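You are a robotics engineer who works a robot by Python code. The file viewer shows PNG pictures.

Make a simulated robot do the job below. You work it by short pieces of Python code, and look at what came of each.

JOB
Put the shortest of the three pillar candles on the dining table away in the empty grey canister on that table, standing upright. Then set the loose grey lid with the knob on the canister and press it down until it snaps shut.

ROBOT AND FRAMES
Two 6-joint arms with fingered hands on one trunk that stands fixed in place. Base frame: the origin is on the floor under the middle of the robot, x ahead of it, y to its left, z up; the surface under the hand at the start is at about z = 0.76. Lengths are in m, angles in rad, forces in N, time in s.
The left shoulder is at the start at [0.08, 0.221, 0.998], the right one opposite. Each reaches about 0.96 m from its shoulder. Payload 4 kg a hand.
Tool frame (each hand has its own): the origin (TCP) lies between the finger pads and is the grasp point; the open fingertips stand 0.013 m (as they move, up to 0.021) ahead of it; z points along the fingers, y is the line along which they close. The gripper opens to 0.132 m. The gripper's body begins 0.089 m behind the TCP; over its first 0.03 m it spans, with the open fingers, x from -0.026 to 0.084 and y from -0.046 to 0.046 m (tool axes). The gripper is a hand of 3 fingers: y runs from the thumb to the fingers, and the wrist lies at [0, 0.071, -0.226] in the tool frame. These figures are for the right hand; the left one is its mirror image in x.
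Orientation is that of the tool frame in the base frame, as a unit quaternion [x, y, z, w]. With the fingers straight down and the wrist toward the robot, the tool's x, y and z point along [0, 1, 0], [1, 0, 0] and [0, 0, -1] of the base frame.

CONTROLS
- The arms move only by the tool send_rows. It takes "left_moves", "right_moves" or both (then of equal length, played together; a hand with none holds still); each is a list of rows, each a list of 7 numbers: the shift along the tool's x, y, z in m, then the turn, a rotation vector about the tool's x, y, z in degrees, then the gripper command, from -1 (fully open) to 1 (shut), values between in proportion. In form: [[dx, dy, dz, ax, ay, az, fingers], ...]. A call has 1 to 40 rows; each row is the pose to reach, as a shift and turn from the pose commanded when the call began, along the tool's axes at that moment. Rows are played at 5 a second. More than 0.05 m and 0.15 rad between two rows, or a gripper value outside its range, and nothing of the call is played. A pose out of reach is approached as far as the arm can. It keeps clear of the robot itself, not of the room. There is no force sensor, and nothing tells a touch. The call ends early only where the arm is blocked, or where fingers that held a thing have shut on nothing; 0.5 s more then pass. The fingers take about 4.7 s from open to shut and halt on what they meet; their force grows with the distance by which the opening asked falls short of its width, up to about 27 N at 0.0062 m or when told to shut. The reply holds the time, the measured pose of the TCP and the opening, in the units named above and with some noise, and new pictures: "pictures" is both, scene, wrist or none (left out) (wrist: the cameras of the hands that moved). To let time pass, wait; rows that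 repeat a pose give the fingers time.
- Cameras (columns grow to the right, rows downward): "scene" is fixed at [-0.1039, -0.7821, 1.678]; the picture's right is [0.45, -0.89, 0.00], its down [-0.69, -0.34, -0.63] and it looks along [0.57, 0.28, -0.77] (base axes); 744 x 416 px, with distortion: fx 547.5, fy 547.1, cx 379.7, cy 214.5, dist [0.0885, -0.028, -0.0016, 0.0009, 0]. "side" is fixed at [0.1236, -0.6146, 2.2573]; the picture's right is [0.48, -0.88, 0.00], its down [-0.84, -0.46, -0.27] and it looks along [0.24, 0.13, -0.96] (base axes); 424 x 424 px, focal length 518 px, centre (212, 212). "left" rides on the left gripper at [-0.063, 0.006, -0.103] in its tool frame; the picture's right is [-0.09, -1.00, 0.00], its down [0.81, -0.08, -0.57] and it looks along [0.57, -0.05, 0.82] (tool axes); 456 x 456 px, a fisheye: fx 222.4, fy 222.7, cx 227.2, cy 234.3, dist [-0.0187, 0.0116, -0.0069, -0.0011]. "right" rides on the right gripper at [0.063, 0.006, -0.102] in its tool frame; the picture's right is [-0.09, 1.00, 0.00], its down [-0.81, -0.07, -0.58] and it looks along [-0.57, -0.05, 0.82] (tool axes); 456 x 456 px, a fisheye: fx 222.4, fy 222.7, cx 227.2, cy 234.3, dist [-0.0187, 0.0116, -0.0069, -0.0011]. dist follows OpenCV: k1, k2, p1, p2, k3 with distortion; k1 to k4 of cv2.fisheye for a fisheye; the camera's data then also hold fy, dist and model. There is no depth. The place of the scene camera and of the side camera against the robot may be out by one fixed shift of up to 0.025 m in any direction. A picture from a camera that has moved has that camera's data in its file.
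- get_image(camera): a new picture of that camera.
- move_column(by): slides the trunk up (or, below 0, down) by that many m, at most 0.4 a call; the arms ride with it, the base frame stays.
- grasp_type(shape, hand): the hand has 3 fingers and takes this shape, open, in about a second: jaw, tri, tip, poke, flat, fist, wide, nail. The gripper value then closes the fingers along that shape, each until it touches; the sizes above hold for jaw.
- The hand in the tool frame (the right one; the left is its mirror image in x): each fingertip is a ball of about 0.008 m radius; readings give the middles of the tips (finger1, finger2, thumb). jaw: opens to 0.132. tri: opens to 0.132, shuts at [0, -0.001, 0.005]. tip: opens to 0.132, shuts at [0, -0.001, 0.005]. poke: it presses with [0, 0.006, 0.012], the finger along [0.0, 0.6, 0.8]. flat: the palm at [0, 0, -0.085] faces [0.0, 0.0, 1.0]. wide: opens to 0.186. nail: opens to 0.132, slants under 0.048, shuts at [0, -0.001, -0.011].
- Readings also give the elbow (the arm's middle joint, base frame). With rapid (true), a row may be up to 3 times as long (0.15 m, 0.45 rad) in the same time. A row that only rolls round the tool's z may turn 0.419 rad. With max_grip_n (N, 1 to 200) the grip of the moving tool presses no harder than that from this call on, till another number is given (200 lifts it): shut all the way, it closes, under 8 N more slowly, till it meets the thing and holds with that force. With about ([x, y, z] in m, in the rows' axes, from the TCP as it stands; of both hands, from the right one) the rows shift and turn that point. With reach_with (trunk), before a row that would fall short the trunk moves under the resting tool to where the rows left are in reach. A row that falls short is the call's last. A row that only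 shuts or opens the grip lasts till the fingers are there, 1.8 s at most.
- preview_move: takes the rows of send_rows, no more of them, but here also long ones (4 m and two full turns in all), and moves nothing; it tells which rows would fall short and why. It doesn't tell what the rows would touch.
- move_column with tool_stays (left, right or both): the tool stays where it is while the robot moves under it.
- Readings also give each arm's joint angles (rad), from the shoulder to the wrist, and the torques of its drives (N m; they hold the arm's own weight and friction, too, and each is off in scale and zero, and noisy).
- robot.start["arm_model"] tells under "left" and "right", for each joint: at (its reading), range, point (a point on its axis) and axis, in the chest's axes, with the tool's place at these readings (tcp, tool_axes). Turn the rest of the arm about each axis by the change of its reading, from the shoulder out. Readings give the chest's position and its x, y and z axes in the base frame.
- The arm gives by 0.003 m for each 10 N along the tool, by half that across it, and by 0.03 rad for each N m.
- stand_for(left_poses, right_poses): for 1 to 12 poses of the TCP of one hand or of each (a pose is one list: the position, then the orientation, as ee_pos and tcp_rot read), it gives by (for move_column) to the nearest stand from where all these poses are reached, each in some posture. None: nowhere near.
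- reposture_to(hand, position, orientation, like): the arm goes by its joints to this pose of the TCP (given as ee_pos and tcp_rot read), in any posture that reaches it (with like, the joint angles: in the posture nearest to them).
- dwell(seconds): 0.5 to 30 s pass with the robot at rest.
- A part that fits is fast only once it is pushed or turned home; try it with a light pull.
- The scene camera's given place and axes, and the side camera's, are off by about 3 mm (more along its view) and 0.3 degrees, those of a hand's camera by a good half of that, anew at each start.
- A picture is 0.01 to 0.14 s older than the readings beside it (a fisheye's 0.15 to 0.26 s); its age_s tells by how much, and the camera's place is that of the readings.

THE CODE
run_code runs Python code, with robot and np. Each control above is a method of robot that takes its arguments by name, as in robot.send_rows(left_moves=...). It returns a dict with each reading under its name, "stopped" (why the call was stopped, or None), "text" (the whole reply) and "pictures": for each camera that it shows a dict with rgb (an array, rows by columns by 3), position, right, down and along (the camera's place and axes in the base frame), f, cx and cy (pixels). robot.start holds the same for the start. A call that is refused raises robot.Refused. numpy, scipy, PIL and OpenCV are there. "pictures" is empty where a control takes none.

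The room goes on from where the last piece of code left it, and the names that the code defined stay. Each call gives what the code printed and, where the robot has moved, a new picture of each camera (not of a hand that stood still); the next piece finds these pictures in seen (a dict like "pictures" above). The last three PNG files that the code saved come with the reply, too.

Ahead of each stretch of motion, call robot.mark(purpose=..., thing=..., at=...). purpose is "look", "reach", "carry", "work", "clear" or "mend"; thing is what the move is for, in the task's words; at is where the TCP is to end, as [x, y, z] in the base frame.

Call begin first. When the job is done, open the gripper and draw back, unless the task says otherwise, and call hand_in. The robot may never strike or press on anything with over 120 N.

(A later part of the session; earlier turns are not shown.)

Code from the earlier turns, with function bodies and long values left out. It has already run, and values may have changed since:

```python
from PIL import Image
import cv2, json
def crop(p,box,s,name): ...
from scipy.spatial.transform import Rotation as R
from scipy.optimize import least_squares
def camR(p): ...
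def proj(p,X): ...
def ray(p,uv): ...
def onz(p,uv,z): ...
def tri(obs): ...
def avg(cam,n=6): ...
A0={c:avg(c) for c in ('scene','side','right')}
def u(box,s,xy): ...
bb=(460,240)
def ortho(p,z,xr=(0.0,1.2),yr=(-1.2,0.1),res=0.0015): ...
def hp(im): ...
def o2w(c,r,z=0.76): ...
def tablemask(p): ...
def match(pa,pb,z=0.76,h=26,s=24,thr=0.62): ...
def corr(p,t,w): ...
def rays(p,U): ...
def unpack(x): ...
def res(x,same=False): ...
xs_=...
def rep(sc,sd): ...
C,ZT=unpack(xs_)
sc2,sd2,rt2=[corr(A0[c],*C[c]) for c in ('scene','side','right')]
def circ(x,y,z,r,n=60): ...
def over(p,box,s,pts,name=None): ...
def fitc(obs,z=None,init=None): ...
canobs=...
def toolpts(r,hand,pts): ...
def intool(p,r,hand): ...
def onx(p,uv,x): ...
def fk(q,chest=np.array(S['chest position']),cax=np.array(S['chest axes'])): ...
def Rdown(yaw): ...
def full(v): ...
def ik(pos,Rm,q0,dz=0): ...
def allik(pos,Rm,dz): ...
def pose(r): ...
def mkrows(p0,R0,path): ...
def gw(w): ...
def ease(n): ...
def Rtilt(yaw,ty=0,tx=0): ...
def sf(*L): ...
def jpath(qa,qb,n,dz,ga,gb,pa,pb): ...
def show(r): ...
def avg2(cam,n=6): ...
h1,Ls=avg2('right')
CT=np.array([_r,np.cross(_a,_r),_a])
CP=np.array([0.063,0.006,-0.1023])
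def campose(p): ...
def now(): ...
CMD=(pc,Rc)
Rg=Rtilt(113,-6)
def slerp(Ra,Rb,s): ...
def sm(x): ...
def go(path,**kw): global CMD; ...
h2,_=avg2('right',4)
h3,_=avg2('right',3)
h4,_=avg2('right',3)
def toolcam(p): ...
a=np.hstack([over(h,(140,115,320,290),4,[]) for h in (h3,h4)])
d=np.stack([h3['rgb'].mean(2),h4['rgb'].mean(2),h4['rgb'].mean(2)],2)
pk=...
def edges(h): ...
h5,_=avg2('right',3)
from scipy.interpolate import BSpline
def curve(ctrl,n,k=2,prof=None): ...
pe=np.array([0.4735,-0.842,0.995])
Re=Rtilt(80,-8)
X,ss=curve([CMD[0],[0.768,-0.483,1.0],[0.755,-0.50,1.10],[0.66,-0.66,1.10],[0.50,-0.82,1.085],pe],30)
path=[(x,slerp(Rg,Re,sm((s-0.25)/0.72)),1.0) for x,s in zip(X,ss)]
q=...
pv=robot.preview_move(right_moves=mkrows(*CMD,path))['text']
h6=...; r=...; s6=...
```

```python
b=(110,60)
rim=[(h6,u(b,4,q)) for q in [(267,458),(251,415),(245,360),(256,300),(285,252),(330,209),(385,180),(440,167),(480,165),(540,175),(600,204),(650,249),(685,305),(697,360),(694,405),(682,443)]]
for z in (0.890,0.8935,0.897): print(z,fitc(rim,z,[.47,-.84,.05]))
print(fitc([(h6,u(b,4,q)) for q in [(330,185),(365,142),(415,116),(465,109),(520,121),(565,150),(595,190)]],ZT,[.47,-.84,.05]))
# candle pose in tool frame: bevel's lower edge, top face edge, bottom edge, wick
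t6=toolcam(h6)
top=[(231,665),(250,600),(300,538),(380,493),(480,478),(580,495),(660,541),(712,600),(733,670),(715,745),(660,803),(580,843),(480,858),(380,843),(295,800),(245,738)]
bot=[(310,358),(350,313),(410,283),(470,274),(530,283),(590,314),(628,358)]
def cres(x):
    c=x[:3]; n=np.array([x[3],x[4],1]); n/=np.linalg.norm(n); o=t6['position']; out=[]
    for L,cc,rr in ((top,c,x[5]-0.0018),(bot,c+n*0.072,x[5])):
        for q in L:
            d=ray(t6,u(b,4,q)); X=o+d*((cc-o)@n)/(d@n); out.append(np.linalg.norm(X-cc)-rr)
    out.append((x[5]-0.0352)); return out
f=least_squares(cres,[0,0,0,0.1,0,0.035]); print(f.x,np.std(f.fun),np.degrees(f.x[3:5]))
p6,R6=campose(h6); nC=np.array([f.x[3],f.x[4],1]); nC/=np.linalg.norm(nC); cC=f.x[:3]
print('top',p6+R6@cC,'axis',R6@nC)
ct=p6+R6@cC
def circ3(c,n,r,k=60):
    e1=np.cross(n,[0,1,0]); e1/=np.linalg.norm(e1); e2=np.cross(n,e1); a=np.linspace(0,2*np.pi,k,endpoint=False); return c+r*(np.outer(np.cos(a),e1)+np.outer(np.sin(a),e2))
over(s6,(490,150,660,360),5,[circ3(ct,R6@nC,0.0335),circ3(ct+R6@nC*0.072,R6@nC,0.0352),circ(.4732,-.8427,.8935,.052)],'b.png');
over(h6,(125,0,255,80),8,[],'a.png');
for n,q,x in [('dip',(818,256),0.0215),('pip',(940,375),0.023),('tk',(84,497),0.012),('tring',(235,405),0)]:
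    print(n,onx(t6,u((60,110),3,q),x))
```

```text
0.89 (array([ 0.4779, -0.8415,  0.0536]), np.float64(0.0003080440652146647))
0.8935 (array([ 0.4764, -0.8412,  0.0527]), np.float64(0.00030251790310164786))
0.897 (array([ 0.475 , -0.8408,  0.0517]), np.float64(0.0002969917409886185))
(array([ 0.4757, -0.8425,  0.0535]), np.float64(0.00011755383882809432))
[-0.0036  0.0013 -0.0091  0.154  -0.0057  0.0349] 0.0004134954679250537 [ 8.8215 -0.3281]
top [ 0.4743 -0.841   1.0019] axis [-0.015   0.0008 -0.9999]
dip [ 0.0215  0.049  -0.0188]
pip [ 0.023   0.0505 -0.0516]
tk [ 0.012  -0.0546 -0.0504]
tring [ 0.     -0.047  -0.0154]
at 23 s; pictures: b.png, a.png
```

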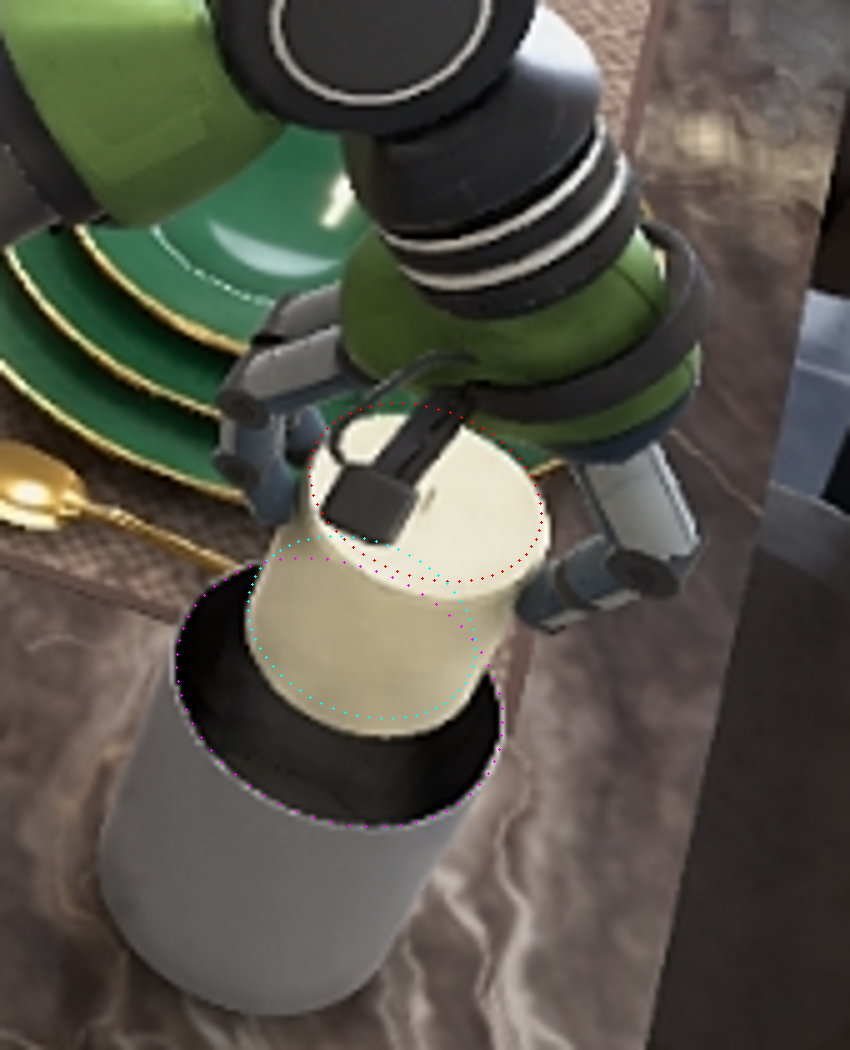

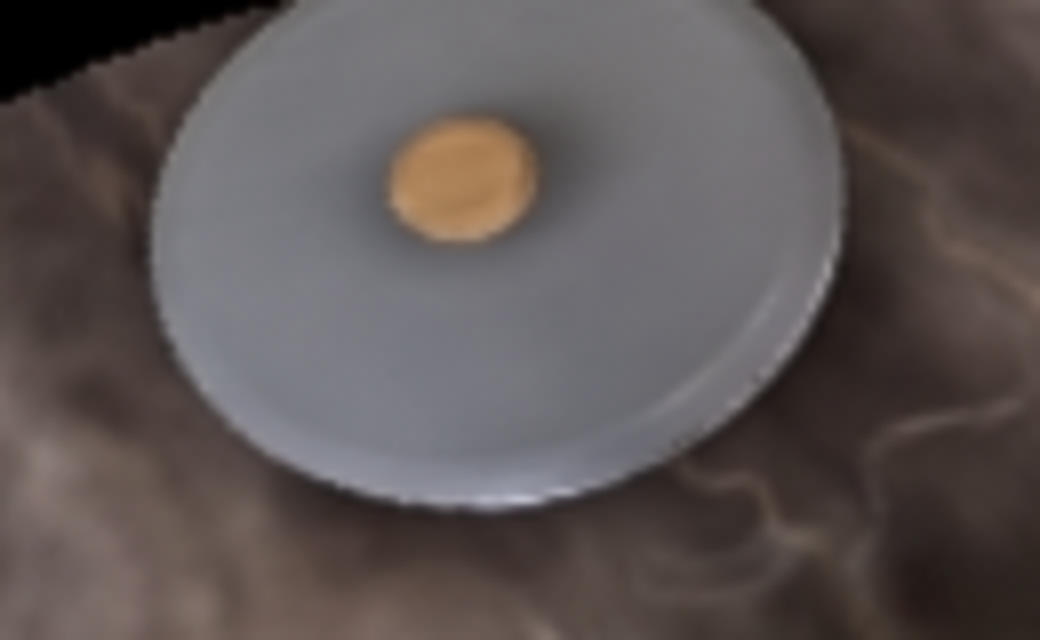

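```python
B_sc=avg('scene',4); B_sd=avg('side',4)
views={'scene':A0['scene'],'side':A0['side'],'h0':A0['right'],'h1':h1,'h2':h2,'h4':h4,'h6':h6}
guess=dict(views,scene=sc2,side=sd2)
def orth2(p,z,xr,yr,rs):
    im=ortho(p,z,xr,yr,rs)
    return im
def match2(na,nb,xr,yr,rs=0.0012,h=22,s=9,thr=0.85,step=16):
    pa,pb=guess[na],guess[nb]
    def o(p):
        im=ortho(p,ZT,xr,yr,rs/2); return cv2.GaussianBlur(im,(0,0),1.0)[::2,::2]
    ia,ib=o(pa),o(pb); a,b=hp(ia),hp(ib)
    mk=lambda im:(im[...,0].astype(int)>=im[...,1].astype(int)-1)&(im.astype(int).sum(2)>50)&(im.min(2)<215)
    ma,mb=mk(ia),mk(ib); out=[]
    for r_ in range(h+s,a.shape[0]-h-s-1,step):
        for c in range(h+s,a.shape[1]-h-s-1,step):
            if ma[r_-h:r_+h+1,c-h:c+h+1].mean()<0.98 or mb[r_-h:r_+h+1,c-h:c+h+1].mean()<0.98: continue
            m=cv2.matchTemplate(b[r_-h-s:r_+h+s+1,c-h-s:c+h+s+1],a[r_-h:r_+h+1,c-h:c+h+1],cv2.TM_CCOEFF_NORMED)
            _,mx,_,(i,j)=cv2.minMaxLoc(m)
            if mx<thr or min(i,j)<1 or max(i,j)>2*s-1: continue
            Hs=np.array([[m[j,i-1]-2*mx+m[j,i+1],(m[j+1,i+1]+m[j-1,i-1]-m[j+1,i-1]-m[j-1,i+1])/4],[0,m[j-1,i]-2*mx+m[j+1,i]]]); Hs[1,0]=Hs[0,1]
            if np.linalg.eigvalsh(-Hs)[0]<0.012: continue
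            di,dj=-np.linalg.solve(Hs,[(m[j,i+1]-m[j,i-1])/2,(m[j+1,i]-m[j-1,i])/2])
            W=lambda c,r_:np.array([xr[1]-r_*rs,yr[1]-c*rs,ZT])
            out.append((proj(pa,W(c,r_))[0],proj(pb,W(c+i+di-s,r_+j+dj-s))[0]))
    print(na,nb,len(out))
    return (na,nb,rays(views[na],[m[0] for m in out]),rays(views[nb],[m[1] for m in out])) if out else None
T=((0.12,1.1),(-0.98,0.0))
SETS=[match2(a,b,*T) for a,b in [('scene','side'),('scene','h0'),('side','h0'),('scene','h1'),('side','h1'),('scene','h6'),('side','h6'),('h0','h6'),('h1','h4'),('h1','h2'),('h2','h4'),('scene','h4'),('scene','h2')]]
SETS=[s for s in SETS if s]
def hcorr(p,xh):
    _,Rm=campose(p); return corr(p,Rm@xh[:3],Rm@xh[3:6])
def getc(x,n,hn):
    if n=='scene': return x[0:3]+x[3:6],x[6:9]
    if n=='side': return x[0:3]+x[9:12],x[12:15]
    _,Rm=campose(views[n]); k=22+6*hn.index(n)
    return Rm@x[15:18]+x[k:k+3],Rm@x[18:21]+x[k+3:k+6]
def bundle():
    hn=[n for n in views if n[0]=='h']
    def rs_(x):
        z=x[21]; Cs={n:getc(x,n,hn) for n in views}; out=[]
        def hit(c,D):
            D=R.from_rotvec(Cs[c][1]).apply(D); o=views[c]['position']+Cs[c][0]; return o+D*((z-o[2])/D[:,2])[:,None]
        for a,b,Da,Db in SETS:
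            e=((hit(a,Da)-hit(b,Db))[:,:2]/0.0006).ravel(); out.append(np.sign(e)*np.sqrt(np.log1p(e*e)))
        out+=[x[0:3]/0.012,x[3:6]/0.003,x[9:12]/0.003,x[6:9]/0.005,x[12:15]/0.005,x[15:18]/0.002,x[18:21]/0.003,[(z-0.76)/0.004],x[22:]/np.tile([.0004]*3+[.001]*3,len(hn))]
        return np.concatenate(out)
    x0=np.r_[xs_[:15],np.zeros(6),ZT,np.zeros(6*len(hn))]
    f=least_squares(rs_,x0,x_scale=0.001); sd_=np.sqrt(np.diag(np.linalg.inv(f.jac.T@f.jac)))
    print(f.cost,'hand',f.x[15:21],sd_[15:21],'z',f.x[21],sd_[21],f.x[22:].reshape(-1,6)); return f.x,hn
XB,hn=bundle()
CS,CD=getc(XB,'scene',hn),getc(XB,'side',hn); print(CS,CD)
sc3,sd3=corr(A0['scene'],*CS),corr(A0['side'],*CD); XH=XB[15:21]; ZT=XB[21]
rep(sc3,sd3)
h6c=hcorr(h6,XH)
co=[(sc3 if p is sc2 else sd3,q) for p,q in canobs]
print('rim fixed',fitc(co,None,[.47,-.84,.05,.89]))
print('rim all',fitc(co+[(h6c,q) for _,q in rim],None,[.47,-.84,.05,.89]))
print('knob',tri([(sc3,u(bb,5,(322,773))),(sd3,u((280,240),8,(327,754))),(h6c,u((125,0),8,(461,178)))]))
```

```text
scene side 282
scene h0 90
side h0 134
scene h1 101
side h1 107
scene h6 84
side h6 114
h0 h6 26
h1 h4 53
h1 h2 30
h2 h4 37
scene h4 26
scene h2 5
325.76630574290846 hand [ 0.0018  0.0021  0.0001 -0.0013 -0.0032 -0.0026] [0.0006 0.0006 0.0017 0.0005 0.0006 0.0014] z 0.7615696560897254 0.00172930881406669 [[ 0.0001  0.      0.0003 -0.0018 -0.      0.0009]
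 [ 0.0002 -0.0003 -0.0007  0.0006 -0.0003 -0.0008]
 [-0.0005 -0.0001  0.0009 -0.0005  0.0004 -0.0006]
 [ 0.0003  0.0005 -0.0009 -0.0003  0.0006  0.0006]
 [-0.     -0.0001  0.0004  0.0002  0.0007  0.0002]]
(array([ 0.0099, -0.0049, -0.0024]), array([-0.0049, -0.0039, -0.0058])) (array([ 0.0073, -0.0023, -0.007 ]), array([-0.002 ,  0.0051, -0.0006]))
yellow (array([ 0.8557, -0.408 ,  0.9063]), [array([0., 0.]), array([-0., -0.])])
tall (array([ 0.8667, -0.4912,  0.9687]), [array([0.2, 0. ]), array([-0.1, -0. ])])
short (array([ 0.7851, -0.4797,  0.8349]), [array([-0.,  0.]), array([ 0., -0.])])
glass top (array([ 0.6258, -0.5612,  0.9874]), [array([-0.2,  0. ]), array([ 0.2, -0. ])])
mat corner (array([ 1.0079, -0.5857,  0.7641]), [array([-0.,  0.]), array([ 0., -0.])])
knob (array([ 0.3214, -0.8484,  0.8006]), [array([0.1, 0. ]), array([-0.1, -0.1])])
can (array([ 0.4763, -0.8393,  0.8927]), [array([-0.3, -0. ]), array([0.2, 0. ])])
rim fixed (array([ 0.4756, -0.8386,  0.052 ,  0.8959]), np.float64(0.0006044251648975417))
rim all (array([ 0.4751, -0.8384,  0.052 ,  0.8966]), np.float64(0.0005664047471015398))
knob (array([ 0.3211, -0.8481,  0.8014]), [array([ 0. , -0.1]), array([-0.1, -0. ]), array([-0.2,  0.1])])
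at 23 s; pictures: none, as the robot has not moved
```

```python
pa,Ra=CMD
pe=pa+[0.0012,0.0,-0.089]; Re=Rtilt(80,-8.4)
robot.mark(purpose='carry',thing='shortest pillar candle',at=list(map(float,pe)))
r=go([(pa+(pe-pa)*[sm(2*s),sm(2*s),s],slerp(Ra,Re,sm(2*s)),1.0) for s in 1-(1-ease(9))**1.3])
h7,_=avg2('right',4); print(edges(h7))
over(hcorr(h7,XH),(90,90,370,330),4,[circ(.4752,-.8385,.896,.052),toolpts(r,'right',r['right_fingertips'])],'a.png')
s7=corr(avg('scene',4),*CS)
over(s7,(490,210,640,360),6,[toolpts(r,'right',r['right_fingertips']),circ(.4752,-.8385,.896,.052)],'b.png');
```

```text
stopped None
time_s 25.0
right_ee_pos [0.4722, -0.8418, 0.9027]
right_tcp_rot [0.088, 0.993, -0.005, 0.073]
right_grip_width 0.0627
right_fingertips [[0.0126, 0.0402, 0.0048], [-0.0125, 0.0412, 0.005], [-0.0002, -0.0386, 0.0038]]
right_joint angles [0.974, 1.056, 0.0, 1.056, 2.766, 1.499, 0.735]
right_joint torques [-0.12, 26.39, -0.75, 6.83, -0.43, -0.48, 0.03]
right_elbow [0.2744, -0.506, 0.9875]
chest position [0.003, -0.0023, 1.1377]
err mm [-0.7  0.6 -1.7] deg [-0.13  0.05  0.08]
(128.67, 179.24, 274.26, 163.5, 293.22)
at 25 s; pictures: scene, right, side, a.png, b.png
```

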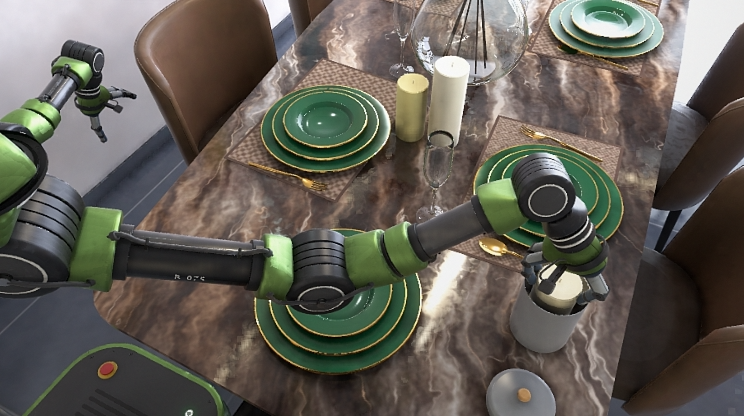

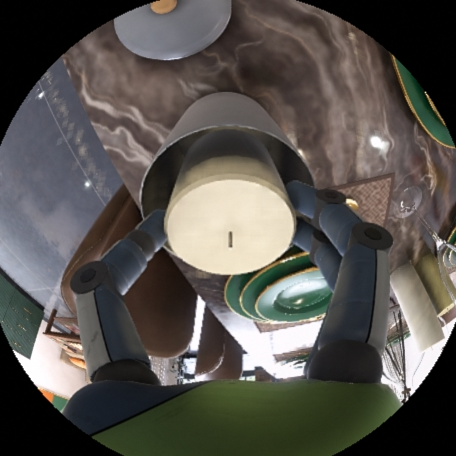

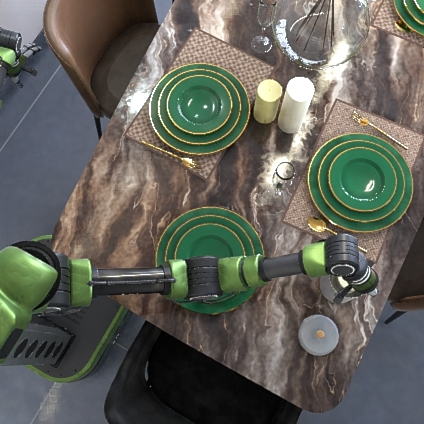

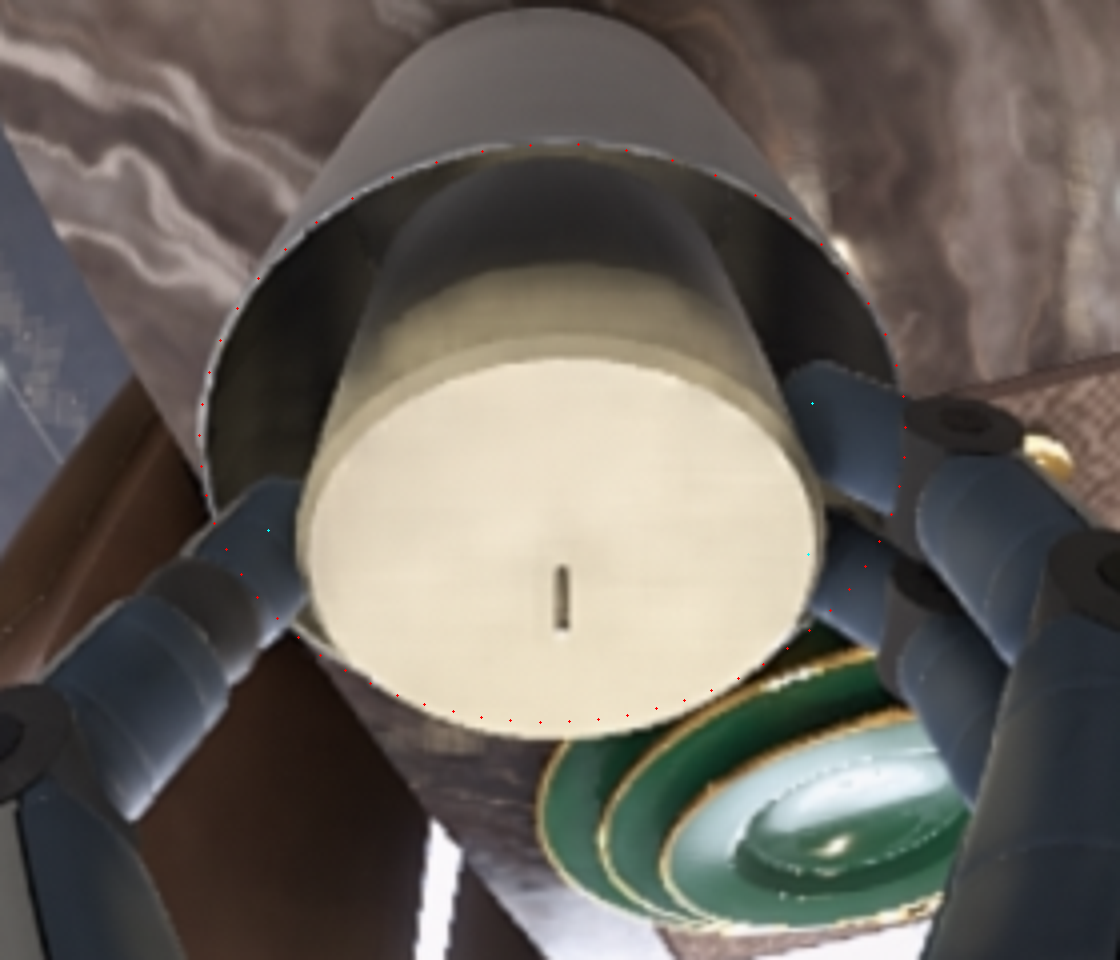

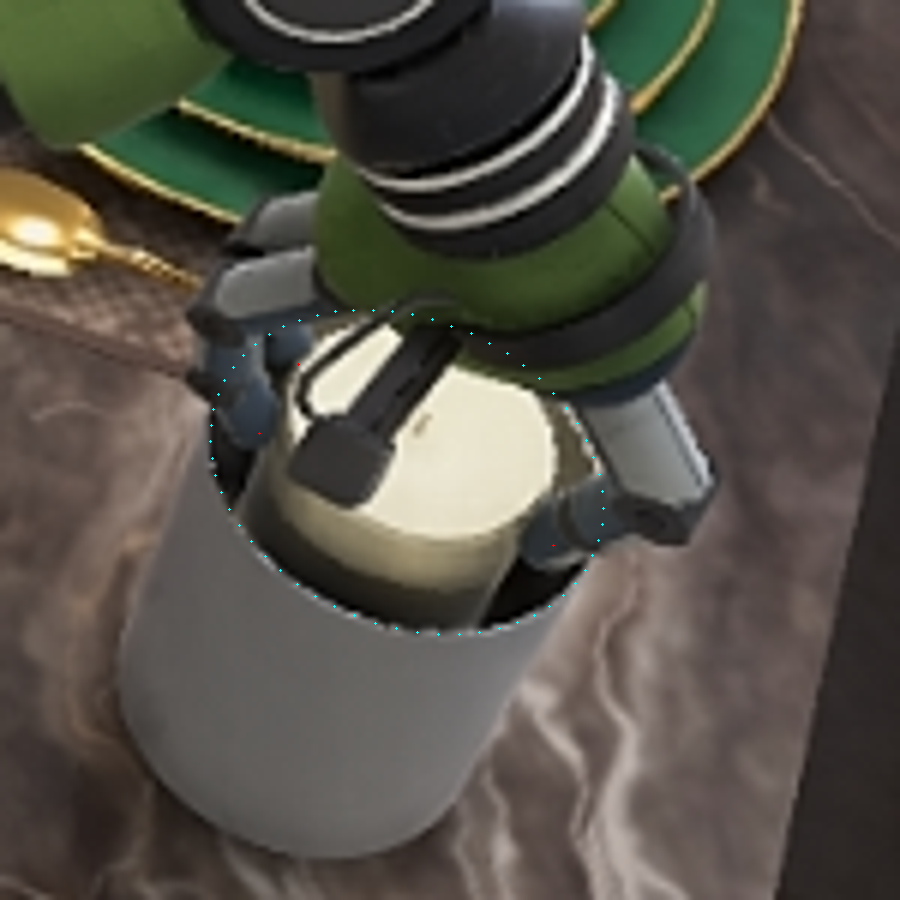

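```python
pa,Ra=CMD
pe=pa+Ra[:,1]*0.0012+[0,0,-0.001]
robot.mark(purpose='clear',thing='shortest pillar candle',at=list(map(float,pe)))
r=go([(pe,Ra,gw(0.0685)),(pe,Ra,gw(0.0685))])
h8,_=avg2('right',4)
over(hcorr(h8,XH),(90,90,370,330),4,[circ(.4752,-.8385,.896,.052),circ(.4752,-.8385,.838,.0335)],'a.png')
d8=corr(avg('side',4),*CD)
over(d8,(280,220,400,370),7,[circ(.4752,-.8385,.896,.052)],'b.png');
```

```text
stopped None
time_s 25.6
right_ee_pos [0.4732, -0.8401, 0.9033]
right_tcp_rot [0.088, 0.993, -0.006, 0.074]
right_grip_width 0.0649
right_fingertips [[0.0126, 0.0402, 0.0048], [-0.0121, 0.0435, 0.0049], [0.0002, -0.0412, 0.0044]]
right_joint angles [0.972, 1.052, 0.0, 1.063, 2.765, 1.501, 0.735]
right_joint torques [-1.55, 23.41, -0.73, 5.75, -0.08, 0.08, -0.08]
right_elbow [0.2709, -0.5061, 0.9808]
chest position [0.0027, -0.0019, 1.1377]
err mm [-0.5  0.5 -1.5] deg [-0.01 -0.16  0.07]
at 26 s; pictures: scene, side, a.png, b.png
```

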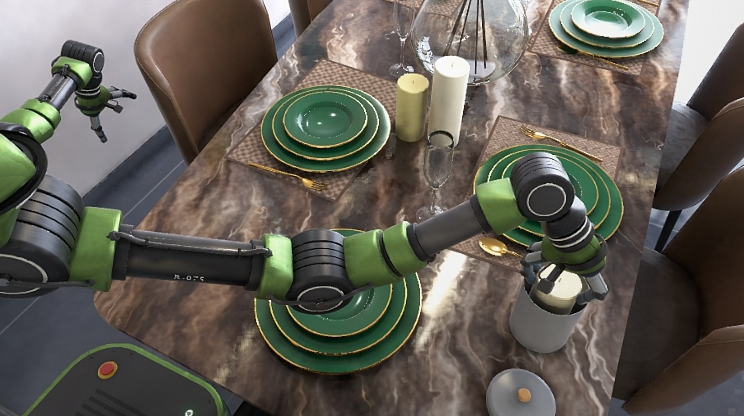

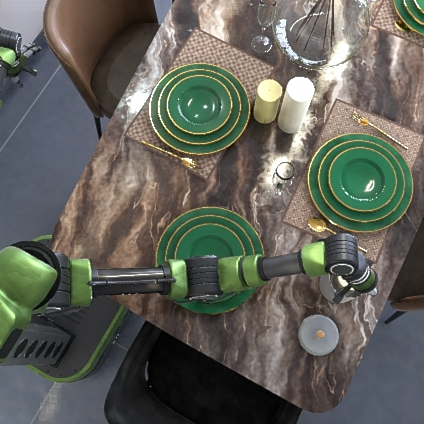

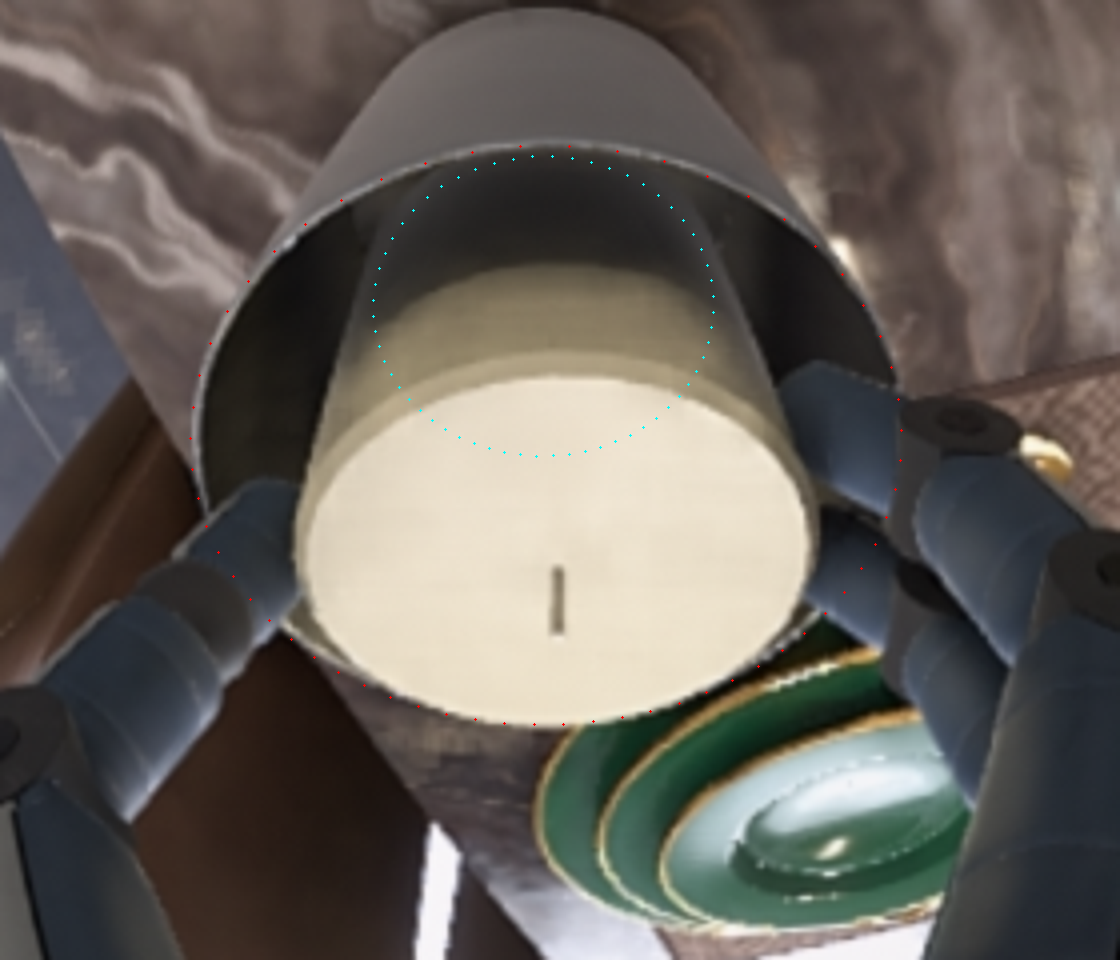

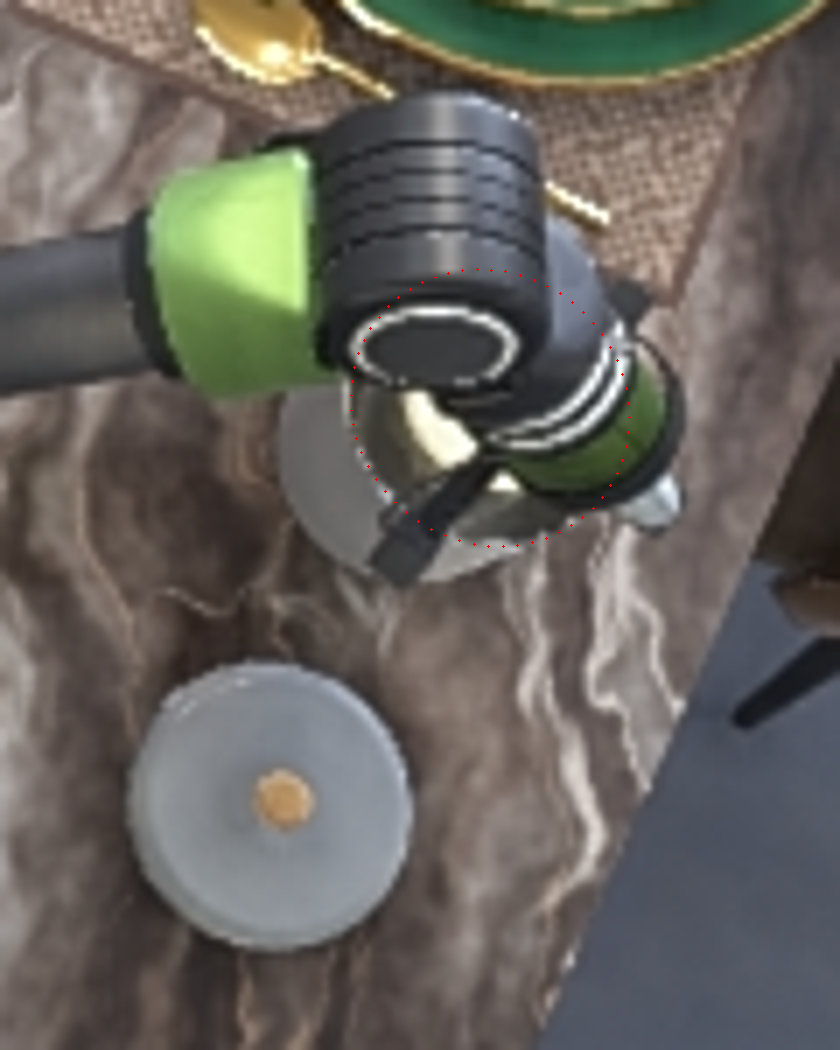

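```python
pa,Ra=CMD
pe=pa+[0,0,0.002]
robot.mark(purpose='clear',thing='shortest pillar candle',at=list(map(float,pe)))
r=go([(pe,Ra,gw(0.074)),(pe,Ra,gw(0.074))])
h8,_=avg2('right',4)
over(hcorr(h8,XH),(90,90,370,330),4,[circ(.4752,-.8385,.896,.052),circ(.4752,-.8385,.838,.0335)],'a.png');
```

```text
stopped None
time_s 26.8
right_ee_pos [0.4744, -0.8402, 0.9055]
right_tcp_rot [0.088, 0.993, -0.008, 0.074]
right_grip_width 0.0671
right_fingertips [[0.0124, 0.0428, 0.0061], [-0.0112, 0.046, 0.005], [-0.0006, -0.0413, 0.0029]]
right_joint angles [0.972, 1.054, 0.0, 1.061, 2.765, 1.501, 0.737]
right_joint torques [-1.31, 23.14, -0.7, 5.32, -0.14, 0.15, -0.09]
right_elbow [0.2722, -0.5065, 0.9853]
chest position [0.0024, -0.0013, 1.1372]
err mm [-0.5  0.5 -2.4] deg [ 0.05 -0.15  0.08]
at 27 s; pictures: scene, side, a.png
```

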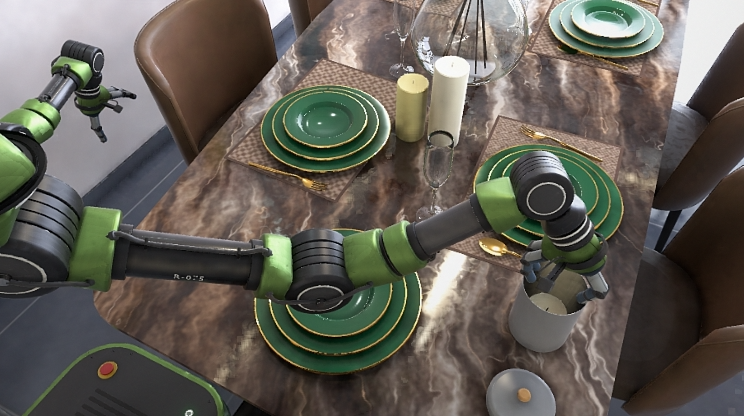

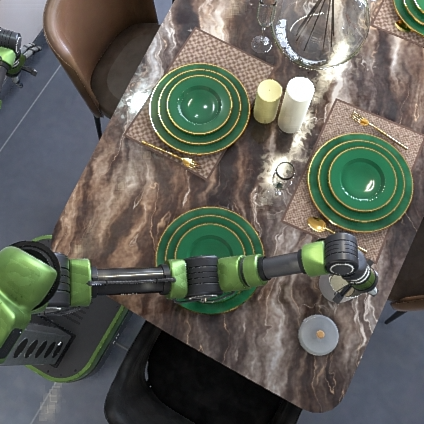

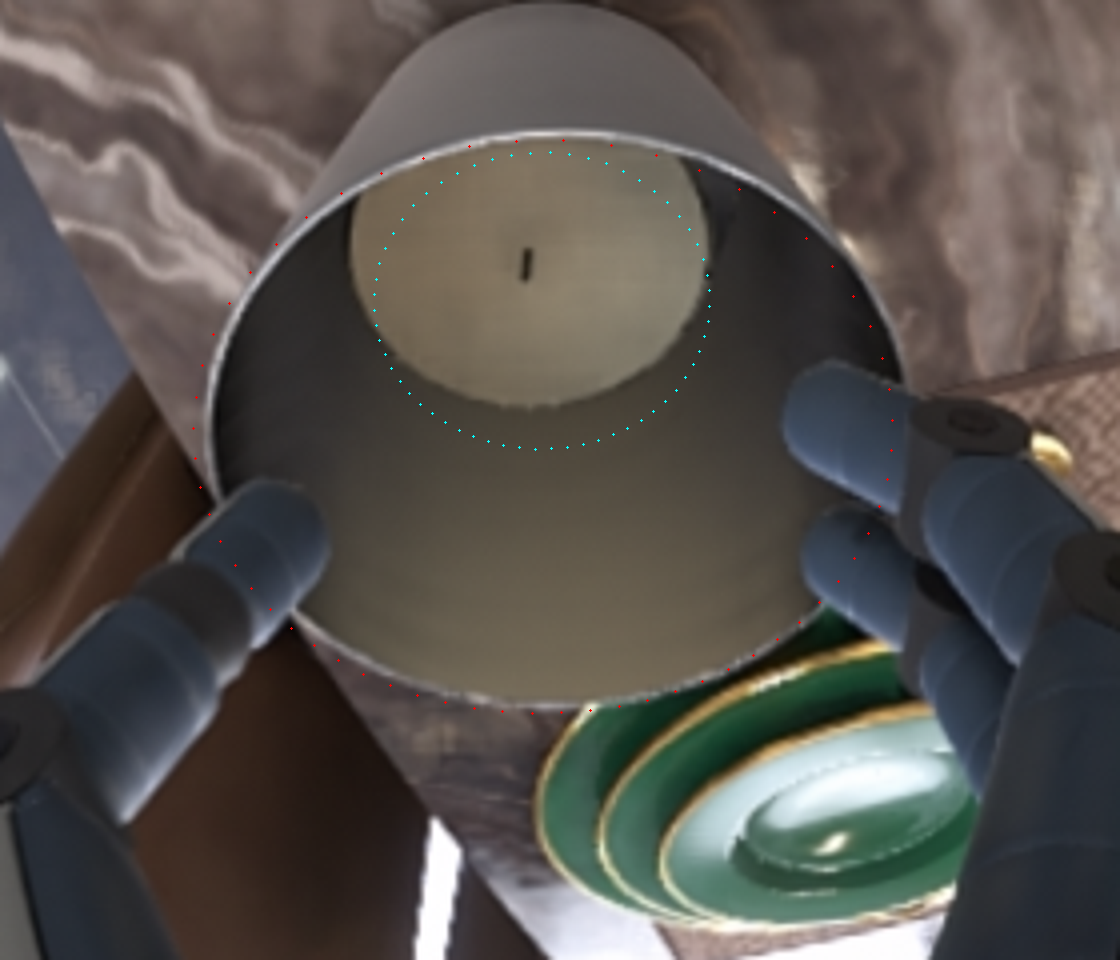

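```python
pa,Ra=CMD
robot.mark(purpose='reach',thing='grey lid with the knob',at=[0.321,-0.848,0.797])
pe=np.array([0.321,-0.8485,0.85]); Re=Rtilt(78,0)
X,ss=curve([pa,pa+[0,0,0.045],[0.40,-0.845,0.955],[0.325,-0.848,0.92],pe],14)
path=[(pa,Ra,gw(0.058))]+[(x,slerp(Ra,Re,sm((s-0.1)/0.8)),gw(0.058-0.01*s)) for x,s in zip(X,ss)]
print(X.round(3))
pv=robot.preview_move(right_moves=mkrows(*CMD,path))['text']; print(pv)
if pv.startswith('every'):
    r=go(path)
    h9,_=avg2('right',5); s9=corr(avg('scene',5),*CS); d9=corr(avg('side',5),*CD)
    over(hcorr(h9,XH),(120,100,340,290),5,[circ(.3211,-.8481,.8014,.011),circ(.3211,-.8481,.777,.0545)],'a.png')
    over(s9,(470,240,620,416),5,[circ(.4752,-.8385,.896,.052)],'b.png')
    over(d9,(280,240,390,370),8,[circ(.4752,-.8385,.896,.052)],'c.png')
```

```text
[[ 0.475 -0.841  0.914]
 [ 0.473 -0.841  0.926]
 [ 0.466 -0.841  0.94 ]
 [ 0.451 -0.842  0.951]
 [ 0.429 -0.843  0.954]
 [ 0.406 -0.845  0.951]
 [ 0.383 -0.846  0.946]
 [ 0.36  -0.847  0.936]
 [ 0.343 -0.847  0.922]
 [ 0.332 -0.848  0.903]
 [ 0.326 -0.848  0.885]
 [ 0.323 -0.848  0.869]
 [ 0.322 -0.848  0.857]
 [ 0.321 -0.848  0.85 ]]
every row is in reach
right fingertips at the last pose, as now bent (base frame): [[0.317, -0.803, 0.841], [0.341, -0.805, 0.842], [0.311, -0.887, 0.843]]
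stopped None
time_s 31.7
right_ee_pos [0.3193, -0.847, 0.8451]
right_tcp_rot [0.104, 0.995, 0.001, 0.0]
right_grip_width 0.0474
right_fingertips [[0.0113, 0.0312, 0.0061], [-0.0121, 0.0323, 0.0045], [0.0, -0.033, 0.0044]]
right_joint angles [1.145, 0.84, 0.0, 1.321, 2.752, 1.566, 0.517]
right_joint torques [-0.38, 22.4, -0.74, 6.25, -0.45, -0.32, -0.04]
right_elbow [0.2041, -0.4979, 0.9149]
chest position [0.0021, -0.0015, 1.1372]
err mm [-1.3  1.9 -3.9] deg [-0.11  0.03 -0.05]
at 32 s; pictures: scene, right, side, a.png, b.png, c.png
```

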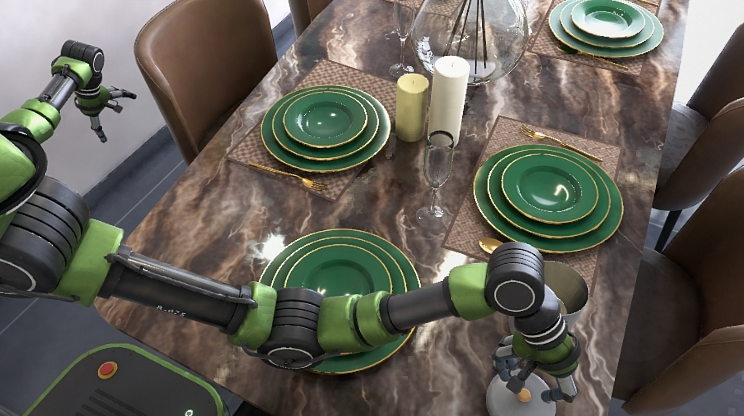

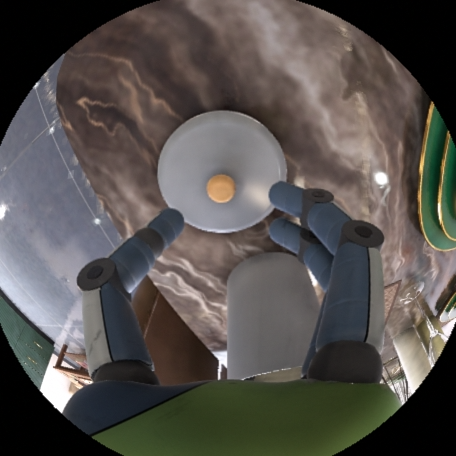

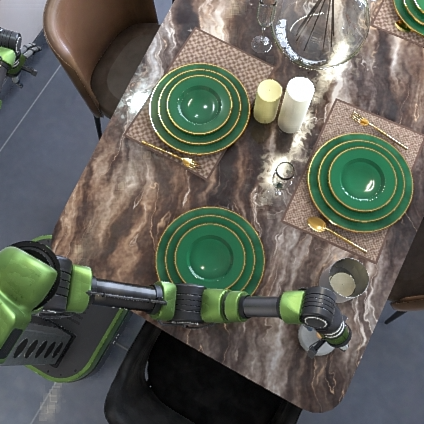

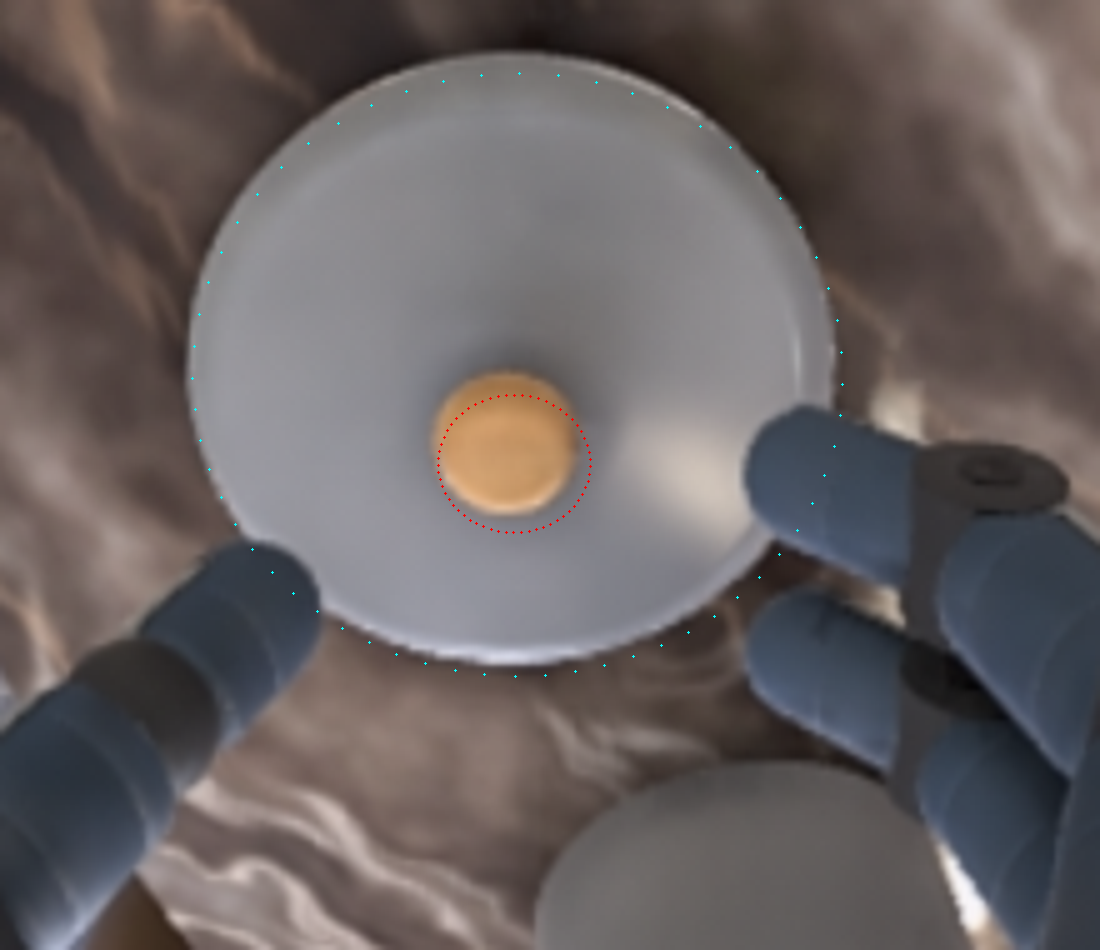

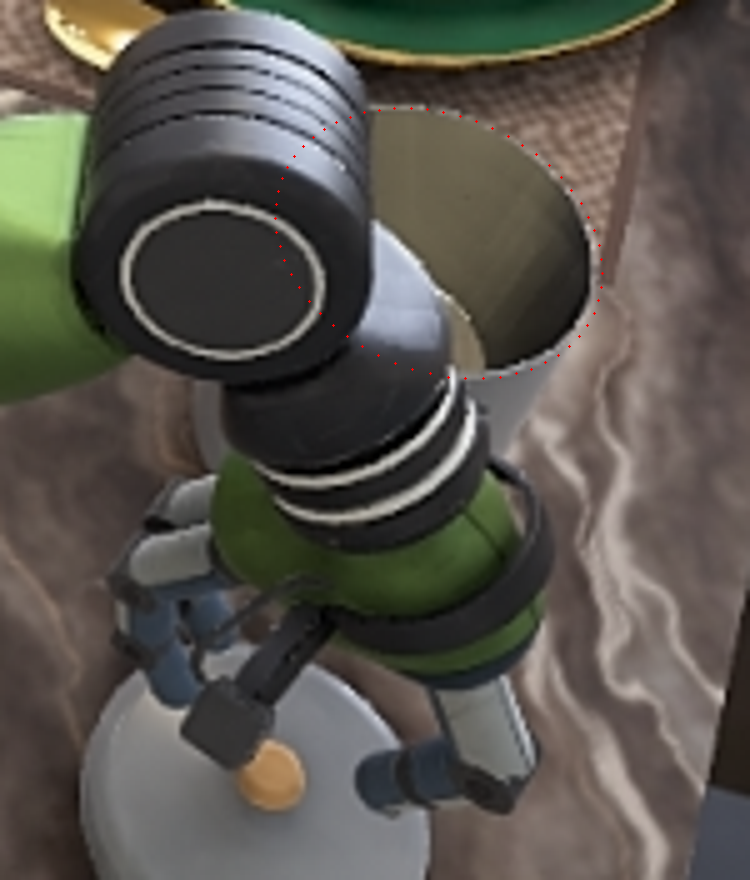

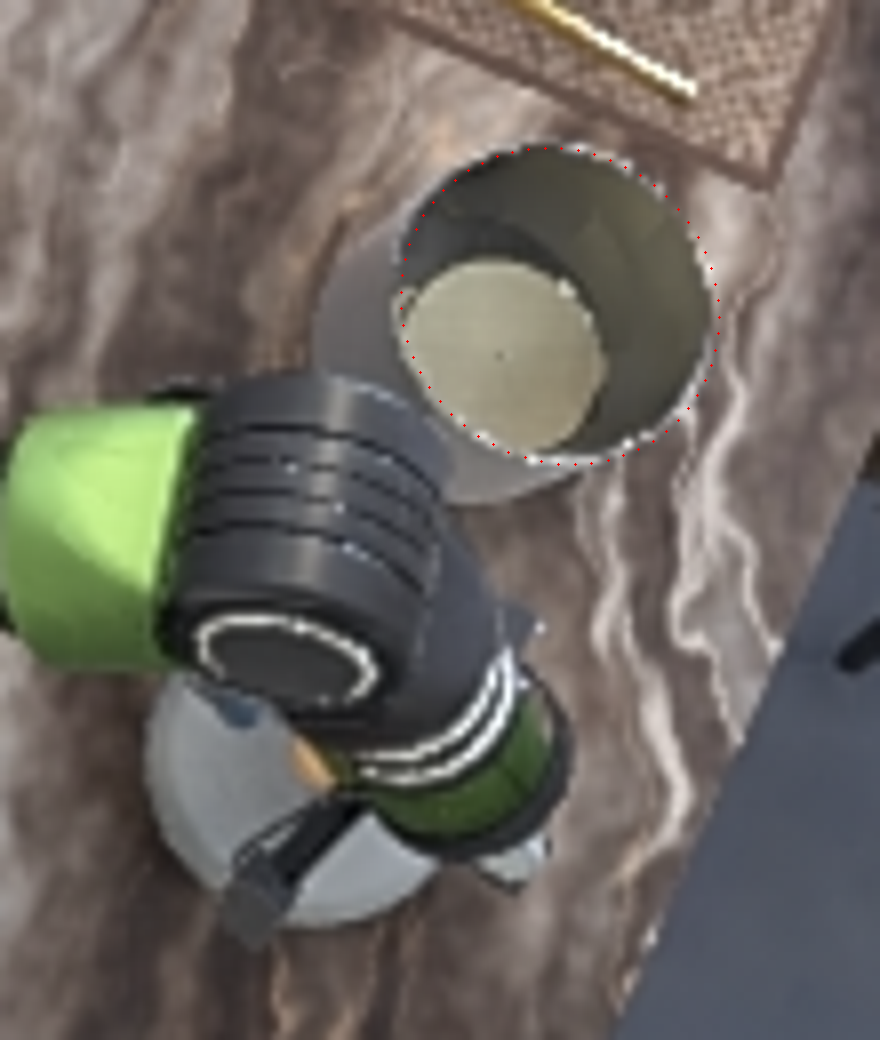

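```python
views['h9']=h9; views['h8']=h8
guess.update(scene=sc3,side=sd3,h9=hcorr(h9,XH),h8=hcorr(h8,XH),h6=hcorr(h6,XH))
T2=((0.12,0.6),(-0.98,-0.45))
SETS+= [s for s in [match2(a,b,*T2,rs=0.0008) for a,b in [('h6','h9'),('h6','h8'),('h8','h9'),('scene','h9'),('side','h9'),('scene','h8')]] if s]
XB,hn=bundle()
CS,CD=getc(XB,'scene',hn),getc(XB,'side',hn)
sc3,sd3=corr(A0['scene'],*CS),corr(A0['side'],*CD); XH=XB[15:21]; ZT=XB[21]
V={n:corr(views[n],*getc(XB,n,hn)) for n in views}
co=[(sc3 if p is sc2 else sd3,q) for p,q in canobs]
print('rim fixed',fitc(co,None,[.47,-.84,.05,.89]))
print('knob',tri([(sc3,u(bb,5,(321,777))),(sd3,u((280,240),8,(325,755))),(V['h6'],u((125,0),8,(463,179))),(V['h9'],u((120,100),5,(505,443))),(V['h0'],u((220,200),4,(209,463)))]))
l9=[(V['h9'],u((120,100),5,q)) for q in [(188,380),(205,270),(270,160),(380,80),(510,51),(640,77),(750,160),(815,260),(836,360),(740,575),(640,640),(510,665),(390,643),(215,490)]]
l6=[(V['h6'],u((125,0),8,q)) for q in [(210,80),(160,185),(152,260),(185,370),(270,457),(380,500),(480,511),(600,490),(720,430),(810,330),(845,200),(820,90)]]
print('lid',fitc(l9+l6,None,[.32,-.85,.055,.77]))
ims=[over(V['h8'],(110,0,240,70),7,[]),over(V['h0'],(252,293,292,323),16,[])]
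Image.fromarray(ims[0]).save('a.png'); Image.fromarray(ims[1]).save('b.png')
```

```text
h6 h9 52
h6 h8 204
h8 h9 55
scene h9 115
side h9 230
scene h8 126
529.6396530422231 hand [ 0.0018  0.001  -0.0008 -0.0016 -0.003  -0.0025] [0.0005 0.0005 0.0016 0.0004 0.0005 0.001 ] z 0.7608313217069488 0.0016030042073148277 [[ 0.0002  0.      0.0001 -0.0017  0.0001  0.0008]
 [ 0.0002 -0.0001 -0.0013  0.0004 -0.0005 -0.001 ]
 [-0.0005  0.      0.0003  0.0001  0.0008 -0.0006]
 [ 0.0004  0.0006 -0.0015  0.0001  0.001   0.0006]
 [-0.0003 -0.0005 -0.0002 -0.0005  0.0006  0.0001]
 [ 0.0003  0.0003  0.0021 -0.0001 -0.0002 -0.0002]
 [-0.0003 -0.0004  0.0005 -0.0002  0.0002  0.0005]]
rim fixed (array([ 0.4752, -0.8402,  0.0522,  0.8955]), np.float64(0.0006066122462895174))
knob (array([ 0.3199, -0.8499,  0.7974]), [array([-0.2,  0.1]), array([-0.1,  0. ]), array([-0.1,  0.5]), array([ 0.1, -0.4]), array([0.1, 0.1])])
lid (array([ 0.3202, -0.8496,  0.0559,  0.7747]), np.float64(0.0005211157000736383))
at 32 s; pictures: a.png, b.png
```

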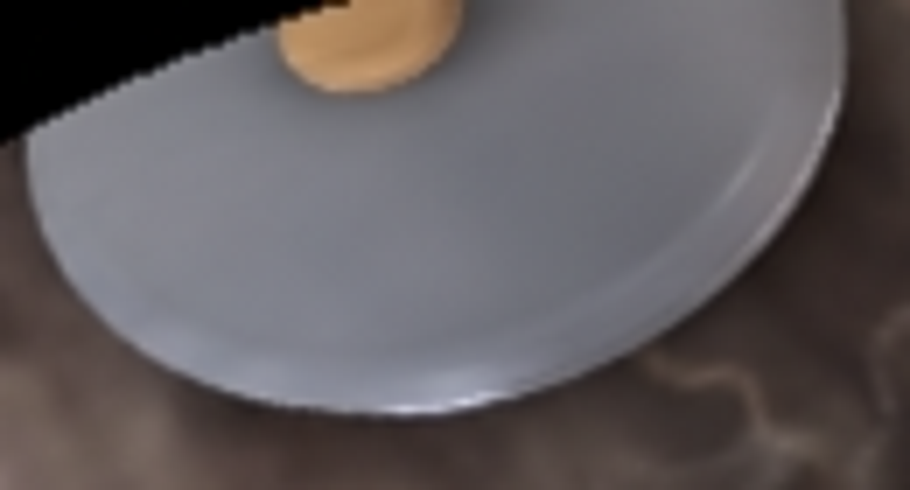

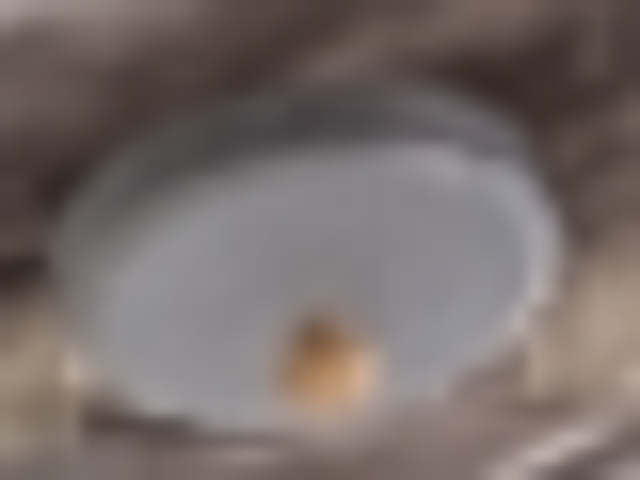

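```python
k=22+6*hn.index('h9'); p9=campose(h9)[0]+XB[k:k+3]
pa,Ra=CMD
tgt=np.array([0.3200,-0.8498,0.7963])-Ra@np.array([0,0.002,0.005])
pe=pa+(tgt-p9); print(p9,tgt)
robot.mark(purpose='reach',thing='grey lid with the knob',at=list(map(float,tgt)))
r=go([(pa+(pe-pa)*[sm(1.5*s),sm(1.5*s),s],Ra,gw(0.048-0.014*s)) for s in ease(5)])
h10,_=avg2('right',4); s10=corr(avg('scene',4),*CS)
pc,Rc=campose(h10); tips=pc+np.array(r['right_fingertips'])@Rc.T; print(tips)
over(hcorr(h10,XH),(120,110,340,300),5,[circ(.32,-.8498,.7974,.0105),tips,circ(.32,-.8498,.7747,.0559)],'a.png')
over(s10,(470,330,590,416),8,[tips],'b.png');
```

```text
[ 0.32   -0.8463  0.8482] [ 0.3196 -0.8518  0.8013]
stopped None
time_s 33.2
right_ee_pos [0.3192, -0.8521, 0.7995]
right_tcp_rot [0.105, 0.995, 0.0, 0.0]
right_grip_width 0.0334
right_fingertips [[0.0125, 0.0239, 0.0057], [-0.0123, 0.0244, 0.0049], [-0.0005, -0.0248, 0.0036]]
right_joint angles [1.15, 0.794, 0.0, 1.262, 2.754, 1.468, 0.552]
right_joint torques [-1.12, 21.8, -0.93, 5.75, -0.44, -0.16, -0.01]
right_elbow [0.1966, -0.4882, 0.905]
chest position [0.002, -0.0011, 1.1372]
err mm [-1.9  2.6 -3.1] deg [ 0.   -0.   -0.14]
[[ 0.3114 -0.8254  0.7943]
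 [ 0.3358 -0.83    0.7951]
 [ 0.3141 -0.8757  0.7964]]
at 33 s; pictures: scene, right, side, a.png, b.png
```

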